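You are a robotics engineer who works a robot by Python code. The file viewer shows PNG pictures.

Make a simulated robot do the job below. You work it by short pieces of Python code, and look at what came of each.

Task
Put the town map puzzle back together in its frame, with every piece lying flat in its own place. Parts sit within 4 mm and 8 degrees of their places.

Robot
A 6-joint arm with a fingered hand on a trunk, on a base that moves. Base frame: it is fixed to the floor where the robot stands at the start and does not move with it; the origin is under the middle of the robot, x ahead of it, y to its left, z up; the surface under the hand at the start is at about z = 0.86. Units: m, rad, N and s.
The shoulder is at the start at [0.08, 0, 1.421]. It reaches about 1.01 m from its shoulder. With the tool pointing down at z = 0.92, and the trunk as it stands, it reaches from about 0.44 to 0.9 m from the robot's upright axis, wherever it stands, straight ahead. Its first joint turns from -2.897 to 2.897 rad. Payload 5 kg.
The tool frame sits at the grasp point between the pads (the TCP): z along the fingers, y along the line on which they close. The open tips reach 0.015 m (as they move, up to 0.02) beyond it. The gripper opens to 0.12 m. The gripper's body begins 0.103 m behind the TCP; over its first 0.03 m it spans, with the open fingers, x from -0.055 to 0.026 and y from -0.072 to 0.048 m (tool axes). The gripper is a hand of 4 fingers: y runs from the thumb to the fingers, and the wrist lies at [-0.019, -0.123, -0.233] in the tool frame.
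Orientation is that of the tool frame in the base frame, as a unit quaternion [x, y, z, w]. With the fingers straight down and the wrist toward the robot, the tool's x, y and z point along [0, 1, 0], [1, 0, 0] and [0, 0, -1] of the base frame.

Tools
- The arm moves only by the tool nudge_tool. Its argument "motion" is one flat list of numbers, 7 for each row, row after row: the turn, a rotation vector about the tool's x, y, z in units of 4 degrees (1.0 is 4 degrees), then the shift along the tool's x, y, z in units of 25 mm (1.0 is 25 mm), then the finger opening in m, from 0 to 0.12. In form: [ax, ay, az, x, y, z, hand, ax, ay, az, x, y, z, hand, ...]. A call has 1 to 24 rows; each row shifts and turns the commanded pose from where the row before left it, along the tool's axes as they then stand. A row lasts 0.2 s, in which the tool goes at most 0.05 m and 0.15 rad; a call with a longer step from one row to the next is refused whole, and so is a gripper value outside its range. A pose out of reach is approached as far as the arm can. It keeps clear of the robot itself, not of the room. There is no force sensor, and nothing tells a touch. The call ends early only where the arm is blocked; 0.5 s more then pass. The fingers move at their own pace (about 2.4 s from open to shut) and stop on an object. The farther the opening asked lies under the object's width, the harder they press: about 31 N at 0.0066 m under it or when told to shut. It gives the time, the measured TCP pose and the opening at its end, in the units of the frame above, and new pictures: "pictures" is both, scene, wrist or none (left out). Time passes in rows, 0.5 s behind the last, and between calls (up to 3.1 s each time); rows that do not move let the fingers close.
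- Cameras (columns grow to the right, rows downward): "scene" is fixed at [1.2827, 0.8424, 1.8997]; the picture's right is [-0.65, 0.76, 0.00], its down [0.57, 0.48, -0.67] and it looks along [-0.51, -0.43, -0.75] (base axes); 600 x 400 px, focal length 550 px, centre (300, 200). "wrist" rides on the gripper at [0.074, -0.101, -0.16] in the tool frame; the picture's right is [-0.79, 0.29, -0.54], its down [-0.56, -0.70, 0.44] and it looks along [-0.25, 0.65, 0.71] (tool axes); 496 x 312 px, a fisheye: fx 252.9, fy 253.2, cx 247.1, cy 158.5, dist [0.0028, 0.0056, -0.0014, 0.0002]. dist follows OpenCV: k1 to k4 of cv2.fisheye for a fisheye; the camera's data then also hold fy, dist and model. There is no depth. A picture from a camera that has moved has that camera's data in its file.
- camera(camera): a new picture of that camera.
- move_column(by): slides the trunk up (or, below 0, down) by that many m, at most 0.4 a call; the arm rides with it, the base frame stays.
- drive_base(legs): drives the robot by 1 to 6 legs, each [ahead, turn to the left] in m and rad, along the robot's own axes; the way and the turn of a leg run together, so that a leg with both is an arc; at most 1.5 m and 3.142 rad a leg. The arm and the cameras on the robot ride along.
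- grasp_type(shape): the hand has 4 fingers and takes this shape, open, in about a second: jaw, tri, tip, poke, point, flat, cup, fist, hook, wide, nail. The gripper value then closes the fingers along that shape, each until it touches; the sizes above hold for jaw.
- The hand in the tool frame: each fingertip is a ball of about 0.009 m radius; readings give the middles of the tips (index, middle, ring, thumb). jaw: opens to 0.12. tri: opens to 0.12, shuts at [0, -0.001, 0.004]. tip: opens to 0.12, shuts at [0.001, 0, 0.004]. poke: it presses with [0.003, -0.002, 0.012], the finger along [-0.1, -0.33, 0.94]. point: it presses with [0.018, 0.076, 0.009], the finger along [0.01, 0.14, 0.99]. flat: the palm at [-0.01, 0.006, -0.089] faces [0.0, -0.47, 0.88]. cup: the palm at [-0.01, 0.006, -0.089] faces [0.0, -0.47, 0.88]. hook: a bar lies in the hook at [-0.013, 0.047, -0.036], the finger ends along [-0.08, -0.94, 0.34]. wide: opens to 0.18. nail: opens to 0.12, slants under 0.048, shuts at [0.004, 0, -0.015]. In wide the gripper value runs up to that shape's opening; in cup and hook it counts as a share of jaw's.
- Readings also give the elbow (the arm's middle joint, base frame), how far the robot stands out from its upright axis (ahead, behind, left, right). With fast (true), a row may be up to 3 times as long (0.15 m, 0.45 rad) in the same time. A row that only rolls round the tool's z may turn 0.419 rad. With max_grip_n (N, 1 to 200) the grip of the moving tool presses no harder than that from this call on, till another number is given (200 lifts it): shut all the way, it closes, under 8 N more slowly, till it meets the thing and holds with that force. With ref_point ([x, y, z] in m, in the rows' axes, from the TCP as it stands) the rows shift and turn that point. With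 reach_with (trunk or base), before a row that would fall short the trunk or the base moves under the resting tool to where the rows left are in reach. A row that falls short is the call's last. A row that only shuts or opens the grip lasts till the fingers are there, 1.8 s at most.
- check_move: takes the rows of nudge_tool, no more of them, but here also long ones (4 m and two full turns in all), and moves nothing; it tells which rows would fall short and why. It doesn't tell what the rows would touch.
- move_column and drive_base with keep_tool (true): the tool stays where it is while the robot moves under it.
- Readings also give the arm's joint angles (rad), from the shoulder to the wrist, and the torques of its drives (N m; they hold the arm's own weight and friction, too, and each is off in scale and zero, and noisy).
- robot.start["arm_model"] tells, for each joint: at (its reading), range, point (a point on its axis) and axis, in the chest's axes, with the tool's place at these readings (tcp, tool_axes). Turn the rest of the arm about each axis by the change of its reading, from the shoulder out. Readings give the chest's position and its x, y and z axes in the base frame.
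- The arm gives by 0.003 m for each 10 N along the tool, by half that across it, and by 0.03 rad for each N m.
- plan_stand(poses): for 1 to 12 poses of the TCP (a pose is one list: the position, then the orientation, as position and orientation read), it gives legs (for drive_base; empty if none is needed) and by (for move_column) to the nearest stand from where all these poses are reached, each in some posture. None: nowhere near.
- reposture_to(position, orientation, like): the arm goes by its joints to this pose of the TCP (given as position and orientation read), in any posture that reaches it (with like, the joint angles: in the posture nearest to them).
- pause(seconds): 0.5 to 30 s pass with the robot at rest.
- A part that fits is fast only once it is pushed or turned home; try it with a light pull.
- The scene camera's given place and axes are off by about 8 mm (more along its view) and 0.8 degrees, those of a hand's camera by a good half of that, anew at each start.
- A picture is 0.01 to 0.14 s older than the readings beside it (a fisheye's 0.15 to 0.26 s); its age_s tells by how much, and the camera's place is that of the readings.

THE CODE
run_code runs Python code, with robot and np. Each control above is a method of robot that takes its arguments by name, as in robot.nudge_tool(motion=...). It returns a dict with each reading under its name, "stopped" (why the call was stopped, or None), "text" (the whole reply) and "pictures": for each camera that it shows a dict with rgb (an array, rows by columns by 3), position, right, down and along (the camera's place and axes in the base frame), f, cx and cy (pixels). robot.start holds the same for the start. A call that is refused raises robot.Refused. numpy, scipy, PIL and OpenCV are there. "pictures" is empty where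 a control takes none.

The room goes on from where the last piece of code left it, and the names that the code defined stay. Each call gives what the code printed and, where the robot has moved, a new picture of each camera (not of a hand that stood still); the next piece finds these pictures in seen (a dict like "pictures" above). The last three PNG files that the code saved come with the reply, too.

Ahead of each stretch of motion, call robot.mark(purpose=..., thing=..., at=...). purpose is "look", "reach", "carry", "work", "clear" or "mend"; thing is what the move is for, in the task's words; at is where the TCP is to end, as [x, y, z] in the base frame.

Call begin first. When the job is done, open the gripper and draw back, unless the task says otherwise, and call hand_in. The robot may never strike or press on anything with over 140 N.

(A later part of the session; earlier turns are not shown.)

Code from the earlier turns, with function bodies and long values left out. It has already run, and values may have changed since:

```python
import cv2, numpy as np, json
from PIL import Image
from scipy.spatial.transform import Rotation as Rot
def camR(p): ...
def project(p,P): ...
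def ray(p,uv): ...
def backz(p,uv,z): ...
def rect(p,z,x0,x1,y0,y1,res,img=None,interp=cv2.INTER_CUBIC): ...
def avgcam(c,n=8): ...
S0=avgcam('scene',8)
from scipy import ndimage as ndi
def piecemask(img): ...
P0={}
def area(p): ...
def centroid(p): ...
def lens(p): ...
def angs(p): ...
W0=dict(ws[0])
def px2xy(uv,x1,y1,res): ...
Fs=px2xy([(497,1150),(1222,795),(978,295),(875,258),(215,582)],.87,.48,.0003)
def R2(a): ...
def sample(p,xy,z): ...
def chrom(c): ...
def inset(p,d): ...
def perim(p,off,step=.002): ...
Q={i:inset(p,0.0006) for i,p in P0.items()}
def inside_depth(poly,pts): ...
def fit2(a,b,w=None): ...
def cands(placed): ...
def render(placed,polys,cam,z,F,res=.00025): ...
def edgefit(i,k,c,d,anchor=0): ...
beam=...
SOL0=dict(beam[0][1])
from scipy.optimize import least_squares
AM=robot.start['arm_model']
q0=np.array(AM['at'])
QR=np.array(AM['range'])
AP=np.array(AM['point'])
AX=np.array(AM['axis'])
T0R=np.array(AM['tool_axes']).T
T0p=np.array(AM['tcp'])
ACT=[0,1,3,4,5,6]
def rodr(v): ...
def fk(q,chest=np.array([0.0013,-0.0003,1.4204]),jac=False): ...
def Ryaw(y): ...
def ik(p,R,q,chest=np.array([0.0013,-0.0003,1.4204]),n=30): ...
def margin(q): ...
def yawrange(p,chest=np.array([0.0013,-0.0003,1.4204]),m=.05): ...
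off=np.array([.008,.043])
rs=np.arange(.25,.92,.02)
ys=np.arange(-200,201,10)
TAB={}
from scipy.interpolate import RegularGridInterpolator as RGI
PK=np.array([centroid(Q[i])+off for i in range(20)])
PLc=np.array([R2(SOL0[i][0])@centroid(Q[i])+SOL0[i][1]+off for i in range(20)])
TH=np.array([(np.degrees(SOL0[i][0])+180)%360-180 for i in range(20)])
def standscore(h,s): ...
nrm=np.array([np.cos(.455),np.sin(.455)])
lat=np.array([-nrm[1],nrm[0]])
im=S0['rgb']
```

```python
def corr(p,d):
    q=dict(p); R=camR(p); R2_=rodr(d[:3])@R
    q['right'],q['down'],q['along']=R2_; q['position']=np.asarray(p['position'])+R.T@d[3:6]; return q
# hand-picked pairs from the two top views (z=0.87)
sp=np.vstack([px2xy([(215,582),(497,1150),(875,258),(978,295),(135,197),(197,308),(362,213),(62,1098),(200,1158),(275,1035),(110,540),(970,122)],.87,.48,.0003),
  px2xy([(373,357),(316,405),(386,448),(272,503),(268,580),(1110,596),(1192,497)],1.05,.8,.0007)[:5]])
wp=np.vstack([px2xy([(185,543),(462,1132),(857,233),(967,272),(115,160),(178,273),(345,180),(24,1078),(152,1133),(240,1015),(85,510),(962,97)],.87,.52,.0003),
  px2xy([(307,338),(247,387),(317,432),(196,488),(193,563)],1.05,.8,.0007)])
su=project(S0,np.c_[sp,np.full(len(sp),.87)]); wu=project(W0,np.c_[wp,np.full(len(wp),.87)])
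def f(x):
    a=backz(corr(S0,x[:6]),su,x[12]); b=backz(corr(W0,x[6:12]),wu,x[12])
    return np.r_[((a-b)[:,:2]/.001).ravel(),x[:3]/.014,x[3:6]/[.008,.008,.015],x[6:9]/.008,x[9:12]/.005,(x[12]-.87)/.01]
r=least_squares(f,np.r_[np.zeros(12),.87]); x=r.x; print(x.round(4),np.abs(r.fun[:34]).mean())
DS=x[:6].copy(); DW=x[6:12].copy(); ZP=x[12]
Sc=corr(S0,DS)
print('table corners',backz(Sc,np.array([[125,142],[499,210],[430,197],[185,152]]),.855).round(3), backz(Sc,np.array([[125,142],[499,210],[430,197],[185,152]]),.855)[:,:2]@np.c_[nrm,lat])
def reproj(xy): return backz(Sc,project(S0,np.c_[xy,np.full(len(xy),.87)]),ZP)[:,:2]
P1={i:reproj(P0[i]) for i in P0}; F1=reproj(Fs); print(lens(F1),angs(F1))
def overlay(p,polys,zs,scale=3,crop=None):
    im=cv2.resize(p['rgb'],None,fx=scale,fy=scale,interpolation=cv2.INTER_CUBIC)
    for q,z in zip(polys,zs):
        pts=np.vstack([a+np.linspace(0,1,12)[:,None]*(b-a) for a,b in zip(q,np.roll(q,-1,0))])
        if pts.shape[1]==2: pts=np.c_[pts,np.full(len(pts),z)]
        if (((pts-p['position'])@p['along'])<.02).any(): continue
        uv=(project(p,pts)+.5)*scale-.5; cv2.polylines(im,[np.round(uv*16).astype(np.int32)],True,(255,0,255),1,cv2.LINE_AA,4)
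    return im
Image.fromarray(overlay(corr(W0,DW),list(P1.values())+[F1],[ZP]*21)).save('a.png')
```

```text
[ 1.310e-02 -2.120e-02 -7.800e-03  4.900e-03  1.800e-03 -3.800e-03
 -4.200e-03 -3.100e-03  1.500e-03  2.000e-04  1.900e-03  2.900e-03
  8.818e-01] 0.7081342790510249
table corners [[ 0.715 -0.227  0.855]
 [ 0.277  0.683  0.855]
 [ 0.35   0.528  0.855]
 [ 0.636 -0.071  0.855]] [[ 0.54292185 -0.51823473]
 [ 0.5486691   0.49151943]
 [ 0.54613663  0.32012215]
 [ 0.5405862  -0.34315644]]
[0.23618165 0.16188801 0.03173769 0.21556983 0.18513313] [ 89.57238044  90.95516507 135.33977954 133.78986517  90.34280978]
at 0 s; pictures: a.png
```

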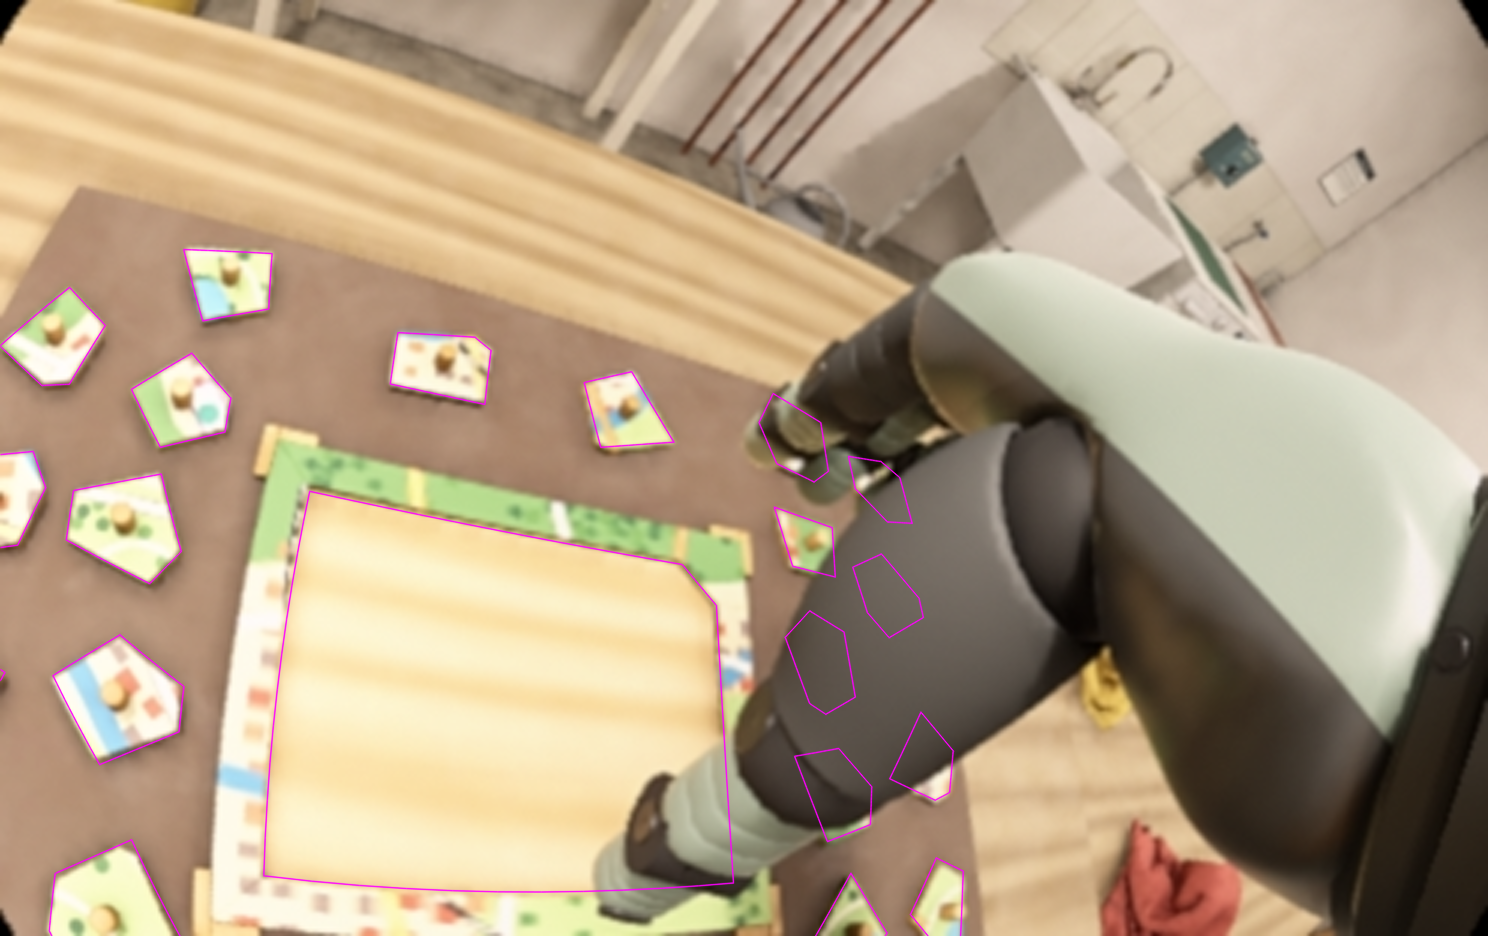

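```python
PK=np.array([centroid(P1[i]) for i in range(20)])
PLc=reproj(np.array([R2(SOL0[i][0])@centroid(Q[i])+SOL0[i][1] for i in range(20)]))
print('frame centre',PLc.mean(0),PLc.mean(0)@nrm,PLc.mean(0)@lat)
for h in (1.56,1.49,1.42):
    for d in (.24,.26,.28,.3):
        print(h,d,[(l,round(float(sc.min()),2),int(sc.argmin()),int((sc<.1).sum())) for l in (-.14,-.11,-.08,-.05) for sc in [standscore(h,nrm*d+lat*l)]])
Image.fromarray(np.hstack([cv2.resize(S0['rgb'][280:400,0:120],None,fx=5,fy=5),cv2.resize(S0['rgb'][90:210,90:210],None,fx=5,fy=5)])).save('a.png')
```

```text
frame centre [0.66835667 0.3118061 ] 0.7373857762763042 -0.013634303521817919
1.56 0.24 [(-0.14, -1.0, 11, 4), (-0.11, -1.0, 12, 3), (-0.08, -1.0, 11, 4), (-0.05, -1.0, 7, 4)]
1.56 0.26 [(-0.14, -1.0, 11, 3), (-0.11, -1.0, 11, 3), (-0.08, -1.0, 11, 3), (-0.05, -0.75, 11, 2)]
1.56 0.28 [(-0.14, -1.0, 11, 2), (-0.11, -0.93, 11, 1), (-0.08, -0.2, 11, 1), (-0.05, 0.13, 7, 0)]
1.56 0.3 [(-0.14, -0.58, 11, 1), (-0.11, 0.19, 11, 0), (-0.08, 0.21, 7, 0), (-0.05, 0.18, 7, 0)]
1.49 0.24 [(-0.14, -0.32, 11, 1), (-0.11, -0.01, 11, 1), (-0.08, 0.07, 11, 1), (-0.05, 0.1, 7, 0)]
1.49 0.26 [(-0.14, -0.0, 11, 1), (-0.11, 0.17, 11, 0), (-0.08, 0.13, 7, 0), (-0.05, 0.11, 7, 0)]
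1.49 0.28 [(-0.14, 0.16, 11, 0), (-0.11, 0.21, 3, 0), (-0.08, 0.16, 7, 0), (-0.05, 0.14, 7, 0)]
1.49 0.3 [(-0.14, 0.19, 3, 0), (-0.11, 0.18, 3, 0), (-0.08, 0.18, 3, 0), (-0.05, 0.18, 7, 0)]
1.42 0.24 [(-0.14, 0.03, 11, 1), (-0.11, 0.11, 1, 0), (-0.08, 0.1, 7, 1), (-0.05, 0.06, 7, 1)]
1.42 0.26 [(-0.14, 0.09, 3, 2), (-0.11, 0.09, 3, 2), (-0.08, 0.07, 3, 2), (-0.05, 0.09, 3, 2)]
1.42 0.28 [(-0.14, 0.06, 3, 3), (-0.11, 0.07, 3, 3), (-0.08, 0.04, 3, 3), (-0.05, 0.06, 3, 2)]
1.42 0.3 [(-0.14, 0.03, 3, 3), (-0.11, 0.04, 3, 3), (-0.08, 0.02, 3, 2), (-0.05, 0.03, 3, 2)]
at 0 s; pictures: a.png
```

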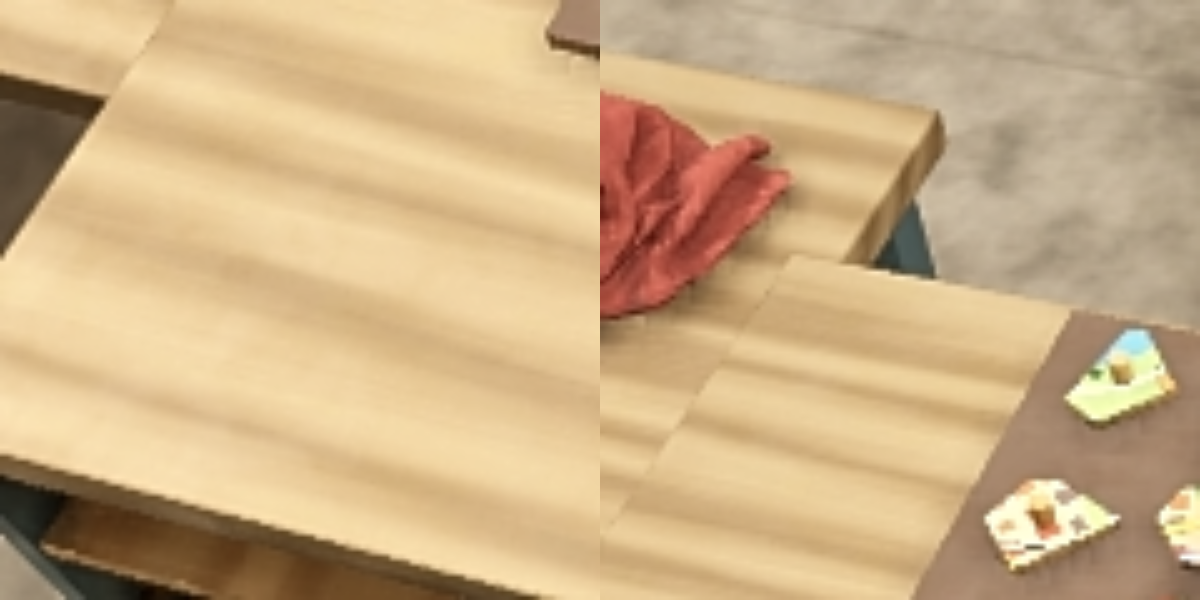

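```python
VIEWS=[]
def grab(n=12,k=3):
    ws=sorted([robot.camera(camera='wrist')['pictures']['wrist'] for i in range(n)][1:],key=lambda p:p['rgb'].mean())
    p=dict(ws[0]); m=[w['rgb'].astype(np.float32) for w in ws[:k]]; p['avg']=np.mean(m,0); p['rgb']=p['avg'].round().astype(np.uint8); return p
def show(r): 
    print({k:r[k] for k in ('t','stopped','position','orientation','opening','joint angles','robot x, y, heading','chest position') if k in r})
W0['avg']=W0['rgb'].astype(np.float32); W0['read']=robot.start; VIEWS.append(W0)
robot.mark(purpose='reach',thing='puzzle piece for the near left corner',at=[0.711,0.509,1.085])
r=robot.move_column(by=0.07,keep_tool=True); show(r)
r=robot.drive_base(legs=[[0.19,0.3]]); print(r['text']); LAST=r
v=grab(); v['read']=r; VIEWS.append(v)
```

```text
{'t': 1.5, 'stopped': None, 'position': [0.6463, 0.3043, 1.0848], 'orientation': [0.707, 0.707, 0.0, 0.0], 'opening': 0.1198, 'joint angles': [-0.571, 0.497, 0.0, 1.695, -0.332, -1.623, 0.456], 'robot x, y, heading': [0.0008, 0.0006, -0.003], 'chest position': [0.0008, -0.0, 1.4915]}
t: 3.8
position: [0.7157, 0.508, 1.0852]
orientation: [0.595, 0.804, 0.001, -0.001]
opening: 0.1198
shape: jaw
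fingertips: [[0.008, 0.068, 0.0041], [-0.0148, 0.0703, 0.0049], [-0.0363, 0.0696, 0.0001], [-0.0002, -0.0691, 0.0025]]
joint angles: [-0.571, 0.497, 0.0, 1.696, -0.332, -1.627, 0.454]
joint torques: [-0.88, 18.51, -0.82, 12.41, -0.56, 1.12, 0.21]
elbow: [0.4149, 0.2254, 1.1514]
trunk travel left (down, up): [-0.769, 0.071]
robot x, y, heading: [0.1887, 0.029, 0.301]
stands out: [0.738, 0.296, 0.395, 0.338]
chest position: [0.1856, 0.027, 1.4906]
chest axes: [[0.9558, 0.294, 0.0007], [-0.294, 0.9558, 0.0002], [-0.0006, -0.0004, 1.0]]
at 4 s; pictures: scene, wrist
```

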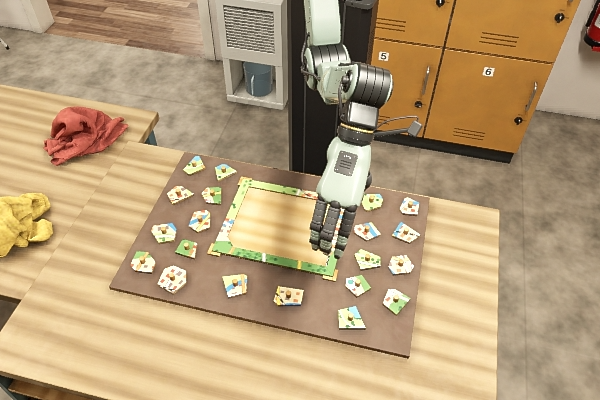

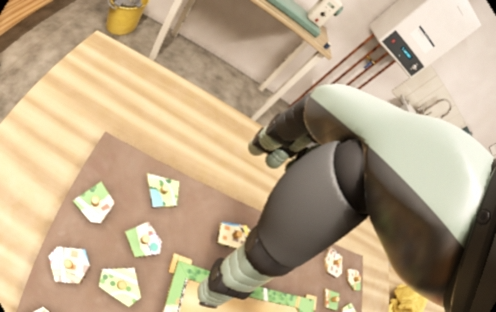

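```python
S1=avgcam('scene',6)
r=robot.grasp_type(shape='tip'); print(r['text']); LAST=r
v=grab(); v['read']=r; VIEWS.append(v)
Image.fromarray(overlay(corr(v,DW),list(P1.values())+[F1],[ZP]*21)).save('a.png')
s=robot.camera(camera='scene')['pictures']['scene']['rgb']
Image.fromarray(s[130:280,280:400]).resize((840,1050),Image.BICUBIC).save('b.png')
print({k:x for k,x in v.items() if k not in('rgb','avg','read')})
```

```text
scene noise 0.6652418 t None
t: 4.7
position: [0.7171, 0.5077, 1.0846]
orientation: [0.595, 0.804, 0.001, -0.001]
opening: 0.1129
shape: tip
fingertips: [[-0.0002, 0.0679, 0.0034], [-0.0118, -0.0037, -0.0542], [-0.0325, -0.0094, -0.059], [-0.0001, -0.0698, 0.0025]]
joint angles: [-0.571, 0.497, 0.0, 1.696, -0.332, -1.627, 0.456]
joint torques: [-0.65, 18.73, -0.28, 11.72, -0.24, 1.02, 0.13]
elbow: [0.4114, 0.226, 1.1495]
trunk travel left (down, up): [-0.769, 0.071]
robot x, y, heading: [0.1886, 0.029, 0.301]
stands out: [0.726, 0.296, 0.395, 0.338]
chest position: [0.1875, 0.0282, 1.4903]
chest axes: [[0.9557, 0.2942, -0.0003], [-0.2942, 0.9557, -0.0002], [0.0002, 0.0003, 1.0]]
{'position': array([0.5972, 0.5493, 1.2449]), 'right': array([ 0.507 , -0.6702,  0.542 ]), 'down': array([-0.5046, -0.7405, -0.4439]), 'along': array([ 0.6989, -0.0484, -0.7136]), 'f': 252.9, 'cx': 247.1, 'cy': 158.5, 'fy': 253.2, 'dist': array([ 0.0028,  0.0056, -0.0014,  0.0002]), 'model': 'fisheye', 'age_s': 0.165}
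at 6 s; pictures: scene, wrist, a.png, b.png
```

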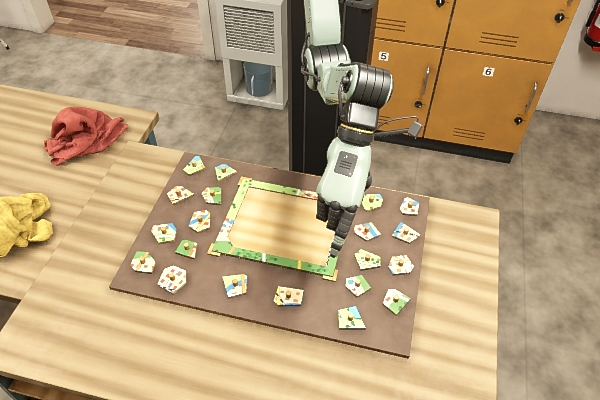

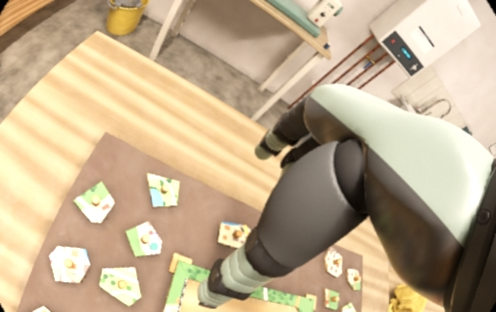

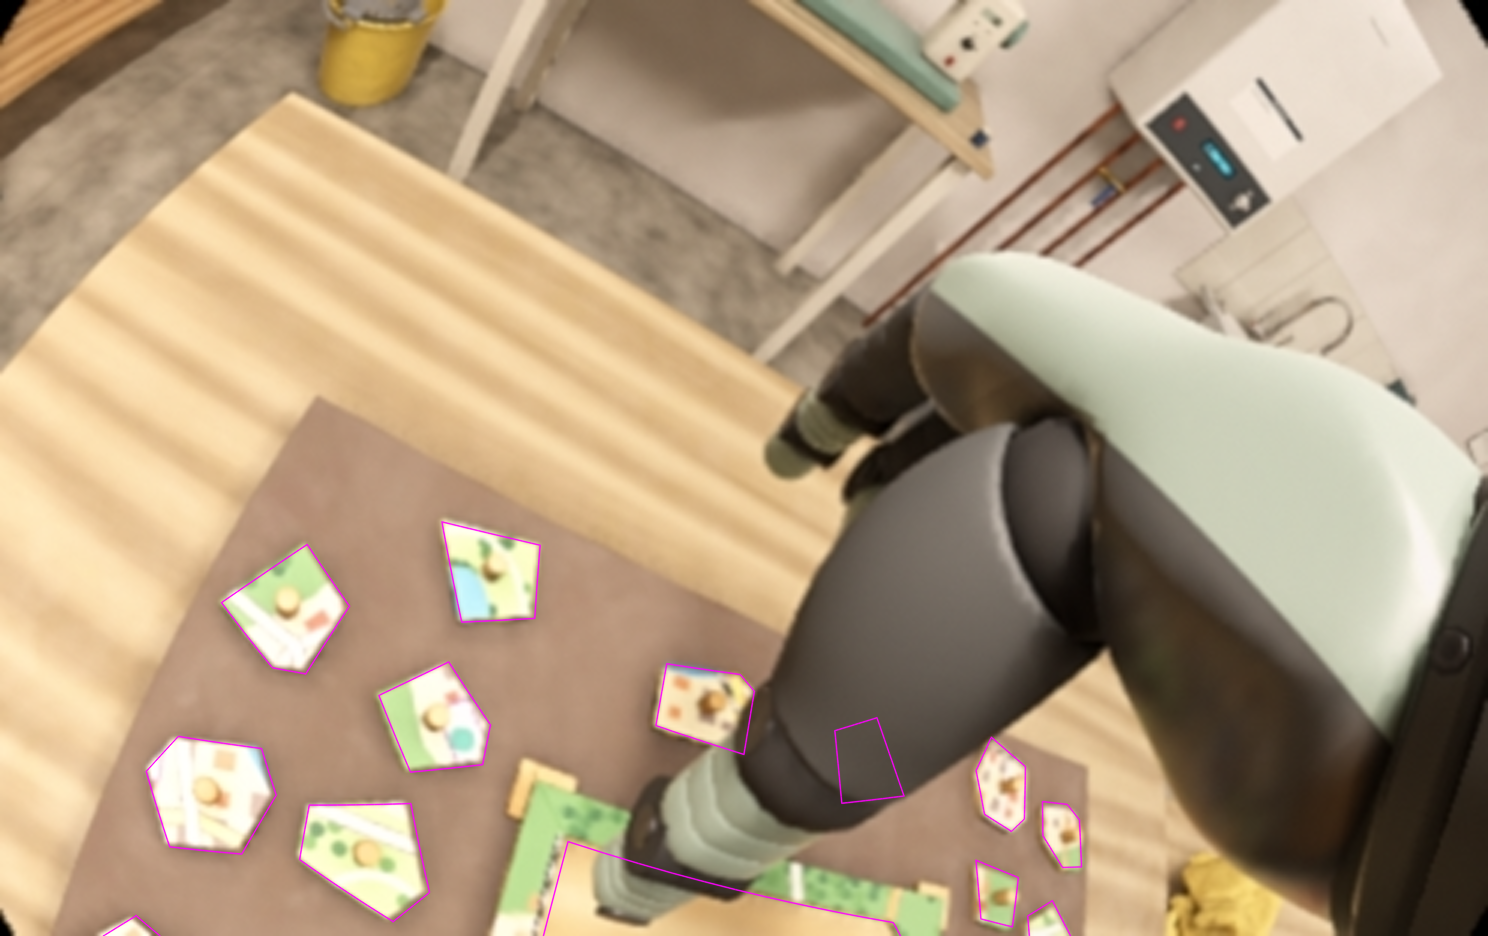

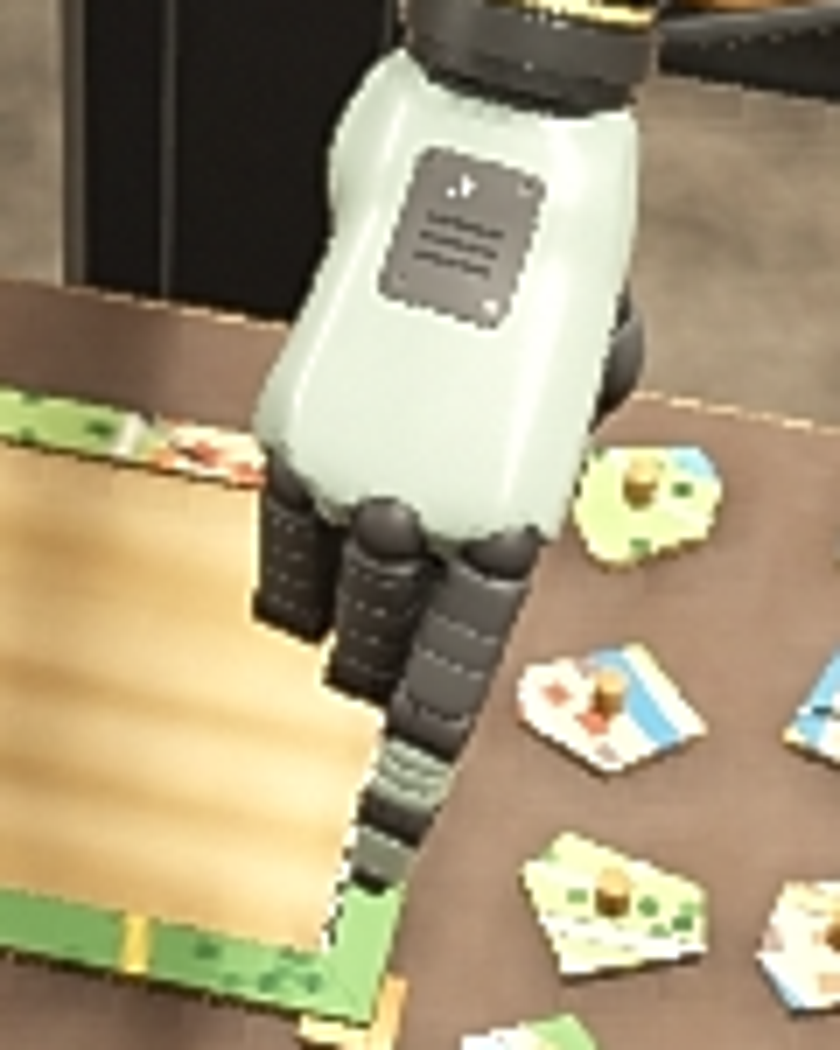

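```python
print(VIEWS[1]['position'],VIEWS[1]['along'],VIEWS[2]['position'],VIEWS[2]['along'])
a=VIEWS[1]['avg'][150:312,30:200,1]; b=VIEWS[2]['avg'][150:312,30:200,1]
wm=np.eye(2,3,dtype=np.float32); cv2.findTransformECC(a,b,wm,cv2.MOTION_TRANSLATION); print(wm[:,2])
print(project(VIEWS[2],[.68,.6,.88])-project(VIEWS[1],[.68,.6,.88]))
# nominal hand-eye from the readings
for v in VIEWS:
    Rt=Rot.from_quat(v['read']['orientation']).as_matrix(); print((camR(v)@Rt).round(4).tolist(), (Rt.T@(v['position']-v['read']['position'])).round(4))
# zooms of knobs
t=[cv2.resize(VIEWS[2]['rgb'][y-30:y+30,x-30:x+30],None,fx=8,fy=8,interpolation=cv2.INTER_CUBIC) for x,y in ((95,203),(164,190),(235,235))]
Image.fromarray(np.hstack(t)).save('a.png')
```

```text
[0.5969 0.5499 1.2455] [ 0.6983 -0.0482 -0.7142] [0.5972 0.5493 1.2449] [ 0.6989 -0.0484 -0.7136]
[ 0.37096828 -0.38063505]
[-0.62848424 -0.26492446]
[[-0.7894, 0.2901, -0.541], [-0.5605, -0.7001, 0.4426], [-0.2503, 0.6526, 0.7151]] [ 0.0739 -0.0999 -0.1601]
[[-0.7882, 0.2891, -0.5432], [-0.5612, -0.6997, 0.442], [-0.2522, 0.6534, 0.7138]] [ 0.0752 -0.1013 -0.1601]
[[-0.7876, 0.2892, -0.5441], [-0.5619, -0.6992, 0.442], [-0.2525, 0.6539, 0.7132]] [ 0.0753 -0.1024 -0.1601]
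at 6 s; pictures: a.png
```

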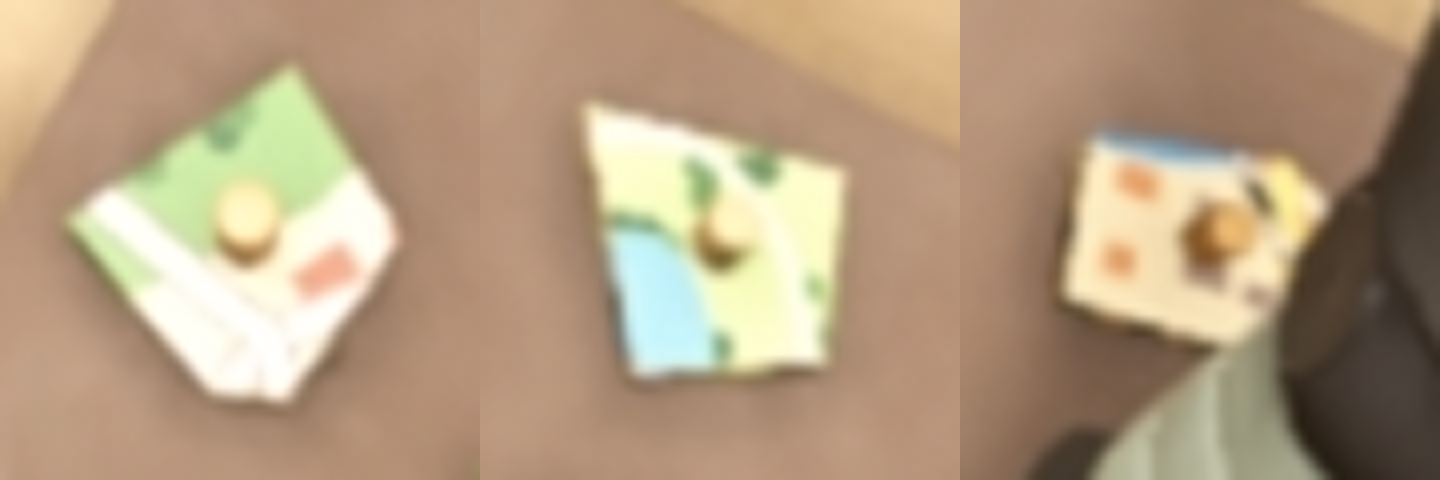

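```python
RCT=camR(VIEWS[0])@Ryaw(0)   # camera axes in tool frame (nominal)
U,_,Vt=np.linalg.svd(RCT); RCT=U@Vt; TCT=np.array([0.0739,-0.1005,-0.1601])
def toolpose(p):
    R=camR(p).T@RCT; return np.asarray(p['position'])-R@TCT,R
def yawof(R): return np.arctan2(R[1,1],R[0,1])
CMD=dict(p=np.array([0.7166,0.5078,1.0848]),yaw=0.2985,op=0.12)
LOG=[]
def rows_for(path):
    p=CMD['p'].copy(); y=CMD['yaw']; rows=[]
    for q,yy,op in path:
        d=Ryaw(y).T@(np.asarray(q)-p); rows+= [0,0,-(yy-y)/np.radians(4),*(d/.025),op]; p=np.array(q,float); y=yy
    return [float(x) for x in rows]
def run(path,**kw):
    global LAST
    r=robot.nudge_tool(motion=rows_for(path),**kw)
    CMD['p']=np.array(path[-1][0],float); CMD['yaw']=path[-1][1]; CMD['op']=path[-1][2]; LAST=r
    R=Rot.from_quat(r['orientation']).as_matrix(); e=Rot.from_matrix(R@Ryaw(CMD['yaw']).T).as_rotvec()
    LOG.append((dict(CMD),r))
    print('t',r['t'],'rows',len(path),'stop',r['stopped'],'pos',r['position'],'err mm',((r['position']-CMD['p'])*1e3).round(1),'rot err mrad',(e*1e3).round(1),'open',r['opening'],'chest z',r['chest position'][2])
    return r
def ease(n):
    if n<=2: return np.arange(1,n+1)/n
    w=np.ones(n); w[0]=w[-1]=.5
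    return np.cumsum(w)/w.sum()
def line(p1,y1,op,p0=None,y0=None,v=.04,w=.14,nmin=1):
    p0=CMD['p'] if p0 is None else np.asarray(p0); y0=CMD['yaw'] if y0 is None else y0; p1=np.asarray(p1,float)
    n=int(np.ceil(max(np.linalg.norm(p1-p0)/v,abs(y1-y0)/w,1e-6))); n=max(n+1 if n>2 else n,nmin)
    return [(p0+s*(p1-p0),y0+s*(y1-y0),op) for s in ease(n)]
def check(path):
    r=robot.check_move(motion=rows_for(path)); return r['text']
def view(tag=''):
    v=grab(); v['read']=LAST; v['cmd']=dict(CMD); v['tag']=tag; VIEWS.append(v); return v
path=line([*(PK[10]+[-.025,.01]),.985],np.radians(58),.034)
print(check(path))
robot.mark(purpose='reach',thing='puzzle piece for the near left corner',at=[*PK[10],.889])
r=run(path); print(r['fingertips']); v=view('app10')
Image.fromarray(overlay(corr(v,DW),list(P1.values())+[F1],[ZP]*21)).save('a.png')
```

```text
every row is in reach
fingertips at the last pose, as now bent (base frame): [[0.824, 0.514, 0.982], [0.797, 0.447, 1.04], [0.812, 0.432, 1.05], [0.751, 0.397, 0.983]]
t 10.3 rows 7 stop None pos [0.7889, 0.4563, 0.9854] err mm [-0.1  0.5  0.4] rot err mrad [ 3.3 -3.   3.6] open 0.0359 chest z 1.4903
[[0.001, 0.0248, 0.0057], [-0.0112, -0.0045, -0.0563], [-0.0333, -0.0095, -0.0653], [0.0, -0.0292, 0.0024]]
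at 10 s; pictures: scene, wrist, a.png
```

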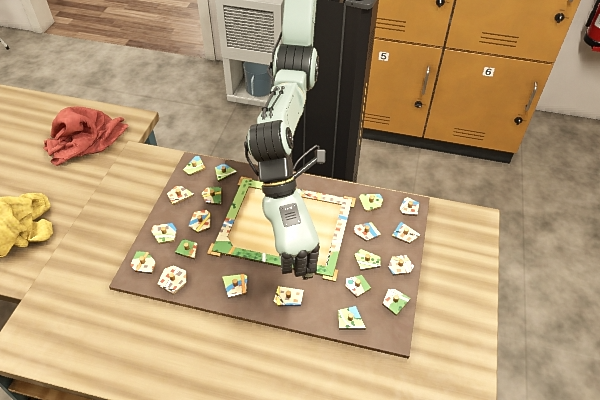

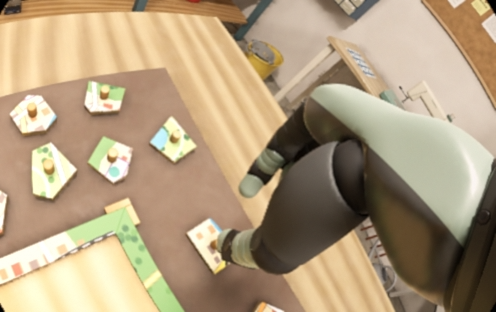

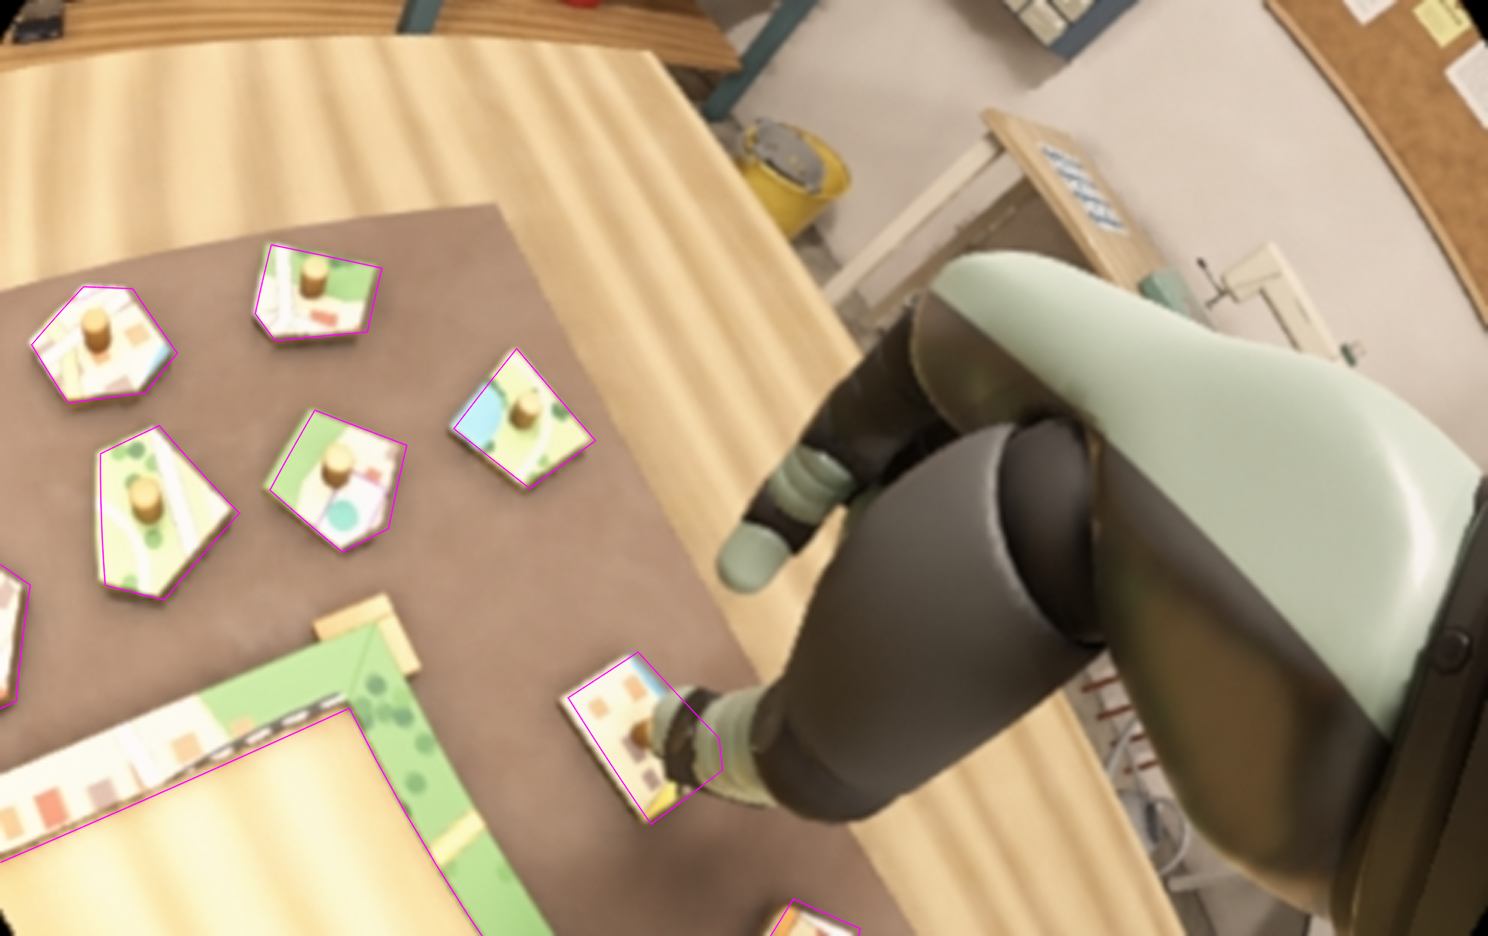

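```python
import scipy.sparse as sps
def polymask(pts):
    m=np.zeros((312,496),np.uint8); cv2.fillPoly(m,[np.array(pts,np.int32)],1)
    yy,xx=np.mgrid[:312,:496]; m[np.hypot(xx-247.1,yy-158.5)>276]=1; m[:3]=1;m[-3:]=1;m[:,:3]=1;m[:,-3:]=1
    return m>0
M_WIDE=polymask([(243,150),(305,90),(320,80),(496,150),(496,312),(440,312),(385,270),(365,222),(275,285),(215,312),(195,305),(195,280),(215,255),(243,240),(262,200),(278,170),(250,165)])
M_OPEN=polymask([(235,188),(262,143),(303,95),(320,80),(496,150),(496,312),(440,312),(385,270),(365,222),(290,278),(250,272),(218,266),(212,228),(255,225),(263,203),(243,202)])
for k in range(3): VIEWS[k]['mask']=M_WIDE
VIEWS[3]['mask']=M_OPEN
def edgepts(cam,img,mask,A,B,w=3.,trim=.002,mode='step'):
    """A,B 3D ends of a top-face edge (ccw polygon). Returns image points of the bright->dark step and their share t along it."""
    L=np.linalg.norm(B-A); ab=project(cam,np.array([A,B]))
    if L<2*trim+.002 or ((A-cam['position'])@cam['along'])<.03 or ((B-cam['position'])@cam['along'])<.03: return None
    n=int(np.clip(np.linalg.norm(ab[1]-ab[0]),4,150)); t=np.linspace(trim/L,1-trim/L,n); P=A+t[:,None]*(B-A); e=(B-A)/L; no=np.array([e[1],-e[0],0])
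    uv=project(cam,P); tg=project(cam,P+e*1e-4)-uv; tg/=np.linalg.norm(tg,axis=1,keepdims=True); nn=np.c_[tg[:,1],-tg[:,0]]
    dn=((project(cam,P+no*1e-4)-uv)*nn).sum(1); nn*=np.sign(dn)[:,None]; ppm=np.abs(dn)/1e-4
    H,W=img.shape[:2]; ok=(uv[:,0]>4)&(uv[:,0]<W-5)&(uv[:,1]>4)&(uv[:,1]<H-5)
    if mask is not None:
        for s in(-2,0,2): q=np.clip(np.round(uv+s*nn).astype(int),0,[W-1,H-1]); ok&=~mask[q[:,1],q[:,0]]
    if ok.sum()<4: return None
    uv,nn,t,ppm=uv[ok],nn[ok],t[ok],ppm[ok]
    s=np.arange(-w-1.5,w+1.51,.25); G=(uv[:,None]+s[None,:,None]*nn[:,None]).astype(np.float32)
    pr=cv2.remap(img,G[...,0],G[...,1],cv2.INTER_CUBIC); pr=ndi.gaussian_filter1d(pr,1.5,axis=1,mode='nearest')
    g=(pr[:,:-2]-pr[:,2:])*2; ss=s[1:-1]; win=np.abs(ss)<=w
    off=np.zeros(len(t)); st=np.zeros(len(t))
    for k in range(len(t)):
        gg=g[k]; j=np.argmax(np.where(win,gg[:,1]+gg[:,2]*.5,-1e9)); top=pr[k,max(j-6,0):j+2].max(0)
        wc=np.where(top>251,.05,1.)*np.clip(gg[j],0,None); 
        if wc.sum()<=0: continue
        x=gg@wc/wc.sum(); lo=max(j-3,1); hi=min(j+4,len(x)-1); j=lo+np.argmax(x[lo:hi])
        den=x[j-1]-2*x[j]+x[j+1]
        if den>=0 or abs(ss[j])>w: continue
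        off[k]=ss[j]+.25*np.clip(.5*(x[j-1]-x[j+1])/den,-1,1); st[k]=x[j]
    return dict(uv=uv,nn=nn,t=t,off=off,st=st,ppm=ppm,side=float((cam['position']-(A+B)/2)@no/(cam['position'][2]-A[2])),L=L)
def summarize(m,minst=10):
    if m is None: return None
    ok=m['st']>minst
    if ok.sum()<4: return None
    t=m['t'][ok]; d=m['off'][ok]/m['ppm'][ok]; ppm=m['ppm'][ok]; X=np.c_[np.ones(len(t)),t-t.mean()]; c=np.array([np.median(d),0])
    for sc in (1.2,.8,.6,.6):
        r=(d-X@c)*ppm; w=np.clip(1-(r/(sc*1.5))**2,0,1)**2*np.minimum(m['st'][ok],30)/30
        if (w>0).sum()<4: return None
        c=np.linalg.solve((X*w[:,None]).T@X+np.diag([0,1e-4]),(X*w[:,None]).T@d)
    r=(d-X@c)*ppm; N=w.sum()
    if N<2.5 or (w>0).mean()<.5: return None
    tm=(w*t).sum()/N; ts=np.sqrt((w*(t-tm)**2).sum()/N); rms=np.sqrt((w*r*r).sum()/N); out=[]
    for tt in (tm-ts,tm+ts):
        tt=np.clip(tt,t[0],t[-1]); f=lambda a: np.interp(tt,m['t'],a); p=f(m['ppm']); o=(c[0]+c[1]*(tt-t.mean()))*p
        out.append((f(m['uv'][:,0])+o*f(m['nn'][:,0]),f(m['uv'][:,1])+o*f(m['nn'][:,1]),p,np.hypot(.10,(rms+.15)/np.sqrt(N/5)),m['side']))
    return out
# model
MD=dict(DS=DS.copy(),DW=DW.copy(),zp=np.array([ZP]),zf=np.array([ZP]),zq=np.array([ZP+.002]),bias=np.zeros(4),
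        fr=np.array([*F1[0],np.arctan2(*(F1[1]-F1[0])[::-1]),.236,.185,.0225,.0225]))
for i in range(20): MD['V%d'%i]=P1[i].ravel().copy()
def framepolys(fr):
    x,y,a,W,H,b,c=fr; I=np.array([[0,0],[W,0],[W,H-c],[W-c,H],[0,H]]); O=np.array([[-b,-b],[W+b,-b],[W+b,H+b],[-b,H+b]])
    return I@R2(a).T+[x,y],O@R2(a).T+[x,y]
def V(i,M=None): return (M or MD)['V%d'%i].reshape(-1,2)
def vcam(v,M=None):
    M=M or MD
    if v.get('model')!='fisheye': return corr(v,M['DS'])
    d=M.get('C%d'%v['id'],np.zeros(6)); c=corr(v,M['DW']); p0=toolpose(v)[0]; Rw=rodr(d[:3])
    c['right'],c['down'],c['along']=camR(c)@Rw.T; c['position']=p0+Rw@(c['position']-p0)+d[3:]; return c
def objpoly(o,M=None):
    M=M or MD
    if o[0]=='m': return V(o[1],M),M['zp'][0]
    if o[0]=='fo': return framepolys(M['fr'])[1],M['zf'][0]
    if o[0]=='fi': return framepolys(M['fr'])[0][::-1],M['zf'][0]
    if o[0]=='q':
        g=M['G%d'%o[1]]; return (V(o[1],M)-PK[o[1]])@R2(g[2]).T+g[:2],M['zq'][0]
def measure(v,w=3.):
    cam=vcam(v); img=v['avg'].astype(np.float32); obs=[]
    for o in v['objs']:
        P,z=objpoly(o)
        for k in range(len(P)):
            if (o,k) in v.get('skip',()): continue
            A=np.r_[P[k],z]; B=np.r_[P[(k+1)%len(P)],z]
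            m=edgepts(cam,img,v.get('mask'),A,B,w,trim=.025 if o[0]=='fo' else .002)
            if m is None: continue
            if o[0]=='fi' and m['side']<.15: continue
            if m['side']<-1.6 or m['side']>1.6: continue
            s=summarize(m)
            if s: obs+=[(o,k)+x for x in s]
    v['obs']=obs; v['A']=np.array([x[2:] for x in obs]).reshape(-1,5); return len(obs)
def vres(v,M):
    A=v['A']
    if len(A)==0: return np.zeros(0)
    cam=vcam(v,M); cache={}; a=np.zeros((len(A),2)); b=a.copy(); z=np.zeros(len(A))
    for n,x in enumerate(v['obs']):
        if x[0] not in cache: cache[x[0]]=objpoly(x[0],M)
        P,z[n]=cache[x[0]]; a[n]=P[x[1]]; b[n]=P[(x[1]+1)%len(P)]
    if 'rays' not in v or len(v['rays'])!=len(A) or v.get('raysA') is not A: v['rays']=ray(v,A[:,:2])@camR(v).T; v['raysA']=A
    d=v['rays']@camR(cam); X=cam['position'][:2]+d[:,:2]*((z-cam['position'][2])/d[:,2])[:,None]
    e=b-a; e/=np.linalg.norm(e,axis=1,keepdims=True); r=((X-a)*np.c_[e[:,1],-e[:,0]]).sum(1)*A[:,2]
    k=0 if v.get('model')=='fisheye' else 2; sv=np.clip(A[:,4]/.2,0,1)
    return (r-M['bias'][k]*(1-sv)-M['bias'][k+1]*sv)/np.hypot(A[:,3],sv*.12+(.12 if k else 0))
def deps(v):
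    ks={'bias','DS'} if v.get('model')!='fisheye' else {'bias','DW','C%d'%v['id']}
    for o in {x[0] for x in v['obs']}:
        ks|={'zp','V%d'%o[1]} if o[0]=='m' else {'zq','V%d'%o[1],'G%d'%o[1]} if o[0]=='q' else {'fr','zf'}
    return ks
def prior(k):
    if k=='DS': return np.zeros(6),np.array([.014]*3+[.008,.008,.015])
    if k=='DW': return np.zeros(6),np.array([.008]*3+[.005]*3)
    if k[0]=='C': return np.zeros(6),np.array([.0015]*3+[.0005]*3)
    if k[0]=='V': return P1[int(k[1:])].ravel(),np.full(len(MD[k]),.004)
    if k=='bias': return np.zeros(4),np.array([.1,.1,.4,.4])
    return MD[k].copy(),np.full(len(MD[k]),.05)
EXTRA=[]
def ba(views,free=None,iters=3,verbose=True):
    terms=[(lambda M,v=v:vres(v,M),deps(v)) for v in views if len(v['A'])]+(EXTRA if free is None else [])
    keys=sorted(set().union(*[d for f,d in terms])) if free is None else free
    idx={};n=0
    for k in keys: idx[k]=n; n+=len(MD[k])
    pri={k:prior(k) for k in keys}
    for it in range(iters):
        Hh=np.zeros((n,n)); g=np.zeros(n); allr=[]
        for f,d in terms:
            r=f(MD); allr.append(r); w=1/(1+(r/2.)**2); cols=[];ii=[]
            for k in d:
                if k not in idx: continue
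                for j in range(len(MD[k])):
                    MD[k][j]+=1e-6; cols.append((f(MD)-r)/1e-6); MD[k][j]-=1e-6; ii.append(idx[k]+j)
            if not cols: continue
            J=np.array(cols).T; Hh[np.ix_(ii,ii)]+=(J*w[:,None]).T@J; g[ii]+=J.T@(w*r)
        for k in keys:
            m,s=pri[k]; sl=np.arange(idx[k],idx[k]+len(m)); Hh[sl,sl]+=1/s**2; g[sl]+=(MD[k]-m)/s**2
        dx=-np.linalg.solve(Hh,g)
        for k in keys: MD[k]+=dx[idx[k]:idx[k]+len(MD[k])]
    C=np.sqrt(np.diag(np.linalg.inv(Hh))); SD={k:C[idx[k]:idx[k]+len(MD[k])] for k in keys}
    if verbose: print('n',sum(map(len,allr)),'mad',[round(float(np.median(np.abs(r))*1.48),1) for r in allr][-14:])
    return SD
def report(SD):
    for k in ('DW','zp','zf','zq','fr','bias'):
        if k in SD: print(k,(MD[k]*1e3).round(1),'+-',(SD[k]*1e3).round(1))
ALLM=[('m',i) for i in range(20)]; FR=[('fo',),('fi',)]
for n,v in enumerate(VIEWS): v['id']=n; v['objs']=ALLM+FR; MD['C%d'%n]=np.zeros(6)
S0['objs']=[o for o in ALLM if o[1] not in(1,3)]+FR; S1['objs']=[('m',1),('m',3)]
for w in (3,2,1.5):
    for v in [S0,S1]+VIEWS: measure(v,w if v.get('model') else 1.5)
    SD=ba([S0,S1]+VIEWS)
report(SD)
for n in range(4): print((MD['C%d'%n]*1e3).round(1))
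def ov(v,scale=3):
    im=overlay(vcam(v),*zip(*[objpoly(o) for o in v['objs']]),scale=scale)
    for x in v['obs']: cv2.circle(im,(int((x[2]+.5)*scale),int((x[3]+.5)*scale)),2,(0,0,255),-1)
    return im
Image.fromarray(ov(VIEWS[3],5)[300:,:1400]).save('a.png')
print('area pieces',sum(area(V(i)) for i in range(20)),'frame',area(framepolys(MD['fr'])[0]),'perim',sum(lens(V(i)).sum() for i in range(20)))
```

```text
n 588 mad [0.2, 0.1, 0.3, 0.4, 0.3, 0.5]
n 588 mad [0.2, 0.1, 0.3, 0.5, 0.3, 0.5]
n 588 mad [0.2, 0.1, 0.3, 0.5, 0.3, 0.5]
DW [-1.9  4.8  7.8  4.9 -0.4  3.5] +- [1.4 1.2 1.3 2.5 2.1 3.2]
zp [884.6] +- [4.5]
zf [885.4] +- [4.5]
fr [  531.    379.5 -1127.5   240.1   191.2    20.7    25.3] +- [0.6 0.5 1.5 0.5 0.6 0.2 0.6]
bias [ 20.1 113.   46.  121.2] +- [54.4 54.1 86.8 97.7]
[ 1.5 -0.3 -0.7 -0.1  0.8  0.4]
[-0.7 -0.4  0.7  0.7 -0.5 -1. ]
[-0.2  0.5  0.2 -0.6  0.2  0.3]
[-0.5 -0.5  0.1  0.5 -0.1  0.3]
area pieces 0.04371066937222763 frame 0.04558897434336942 perim 3.6602372565420653
at 10 s; pictures: a.png
```

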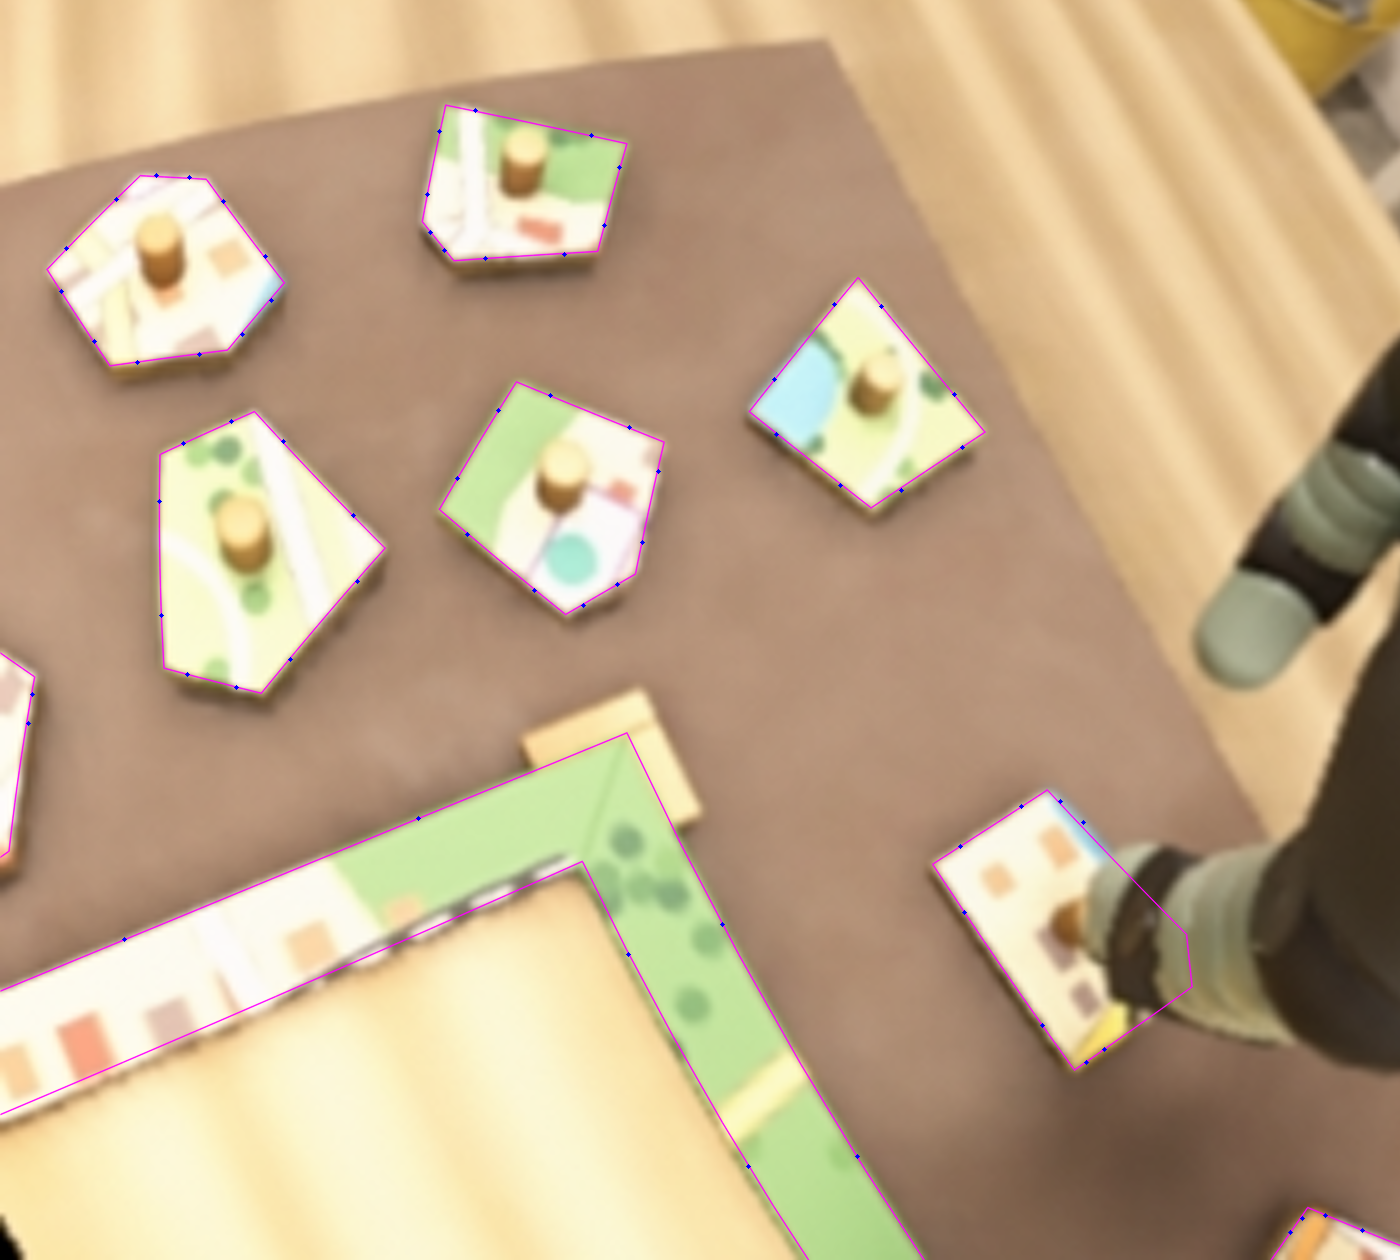

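```python
def toolcam(M=None):
    M=M or MD; p=dict(VIEWS[0]); p['right'],p['down'],p['along']=RCT; p['position']=TCT; return corr(p,M['DW'])
def ballcirc(cam,c,r):
    d=np.asarray(c)-cam['position']; D=np.linalg.norm(d); d/=D; a=np.cross(d,[1,0,0]); a/=np.linalg.norm(a); b=np.cross(d,a); t=np.linspace(0,2*np.pi,40)
    return project(cam,c+r*(np.cos(t)[:,None]*a+np.sin(t)[:,None]*b))
def zoom(v,x,y,h=30,sc=10,curves=(),gam=1.):
    im=cv2.warpAffine(v['rgb'],np.array([[sc,0,-(x-h)*sc],[0,sc,-(y-h)*sc]],float),(2*h*sc,2*h*sc),flags=cv2.INTER_CUBIC)
    if gam!=1: im=(255*(im/255.)**gam).astype(np.uint8)
    for c in curves: cv2.polylines(im,[np.round((np.asarray(c)-[x-h,y-h])*sc*16).astype(np.int32)],False,(255,0,255),1,cv2.LINE_AA,4)
    return im
tc=toolcam(); T=[]
for v in (VIEWS[2],VIEWS[3]):
    for j in (0,3):
        c=np.array(v['read']['fingertips'][j]); u=project(tc,c); print(c,u); T.append(zoom(v,int(u[0]),int(u[1]),curves=[ballcirc(tc,c,.009)],gam=.8))
Image.fromarray(np.vstack([np.hstack(T[:2]),np.hstack(T[2:])])).save('a.png')
```

```text
[-0.0002  0.0679  0.0034] [262.94120013 155.39280079]
[-0.0001 -0.0698  0.0025] [208.97682796 296.64150602]
[0.001  0.0248 0.0057] [247.2236356  190.56670997]
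[ 0.     -0.0292  0.0024] [228.74862858 246.06110198]
at 10 s; pictures: a.png
```

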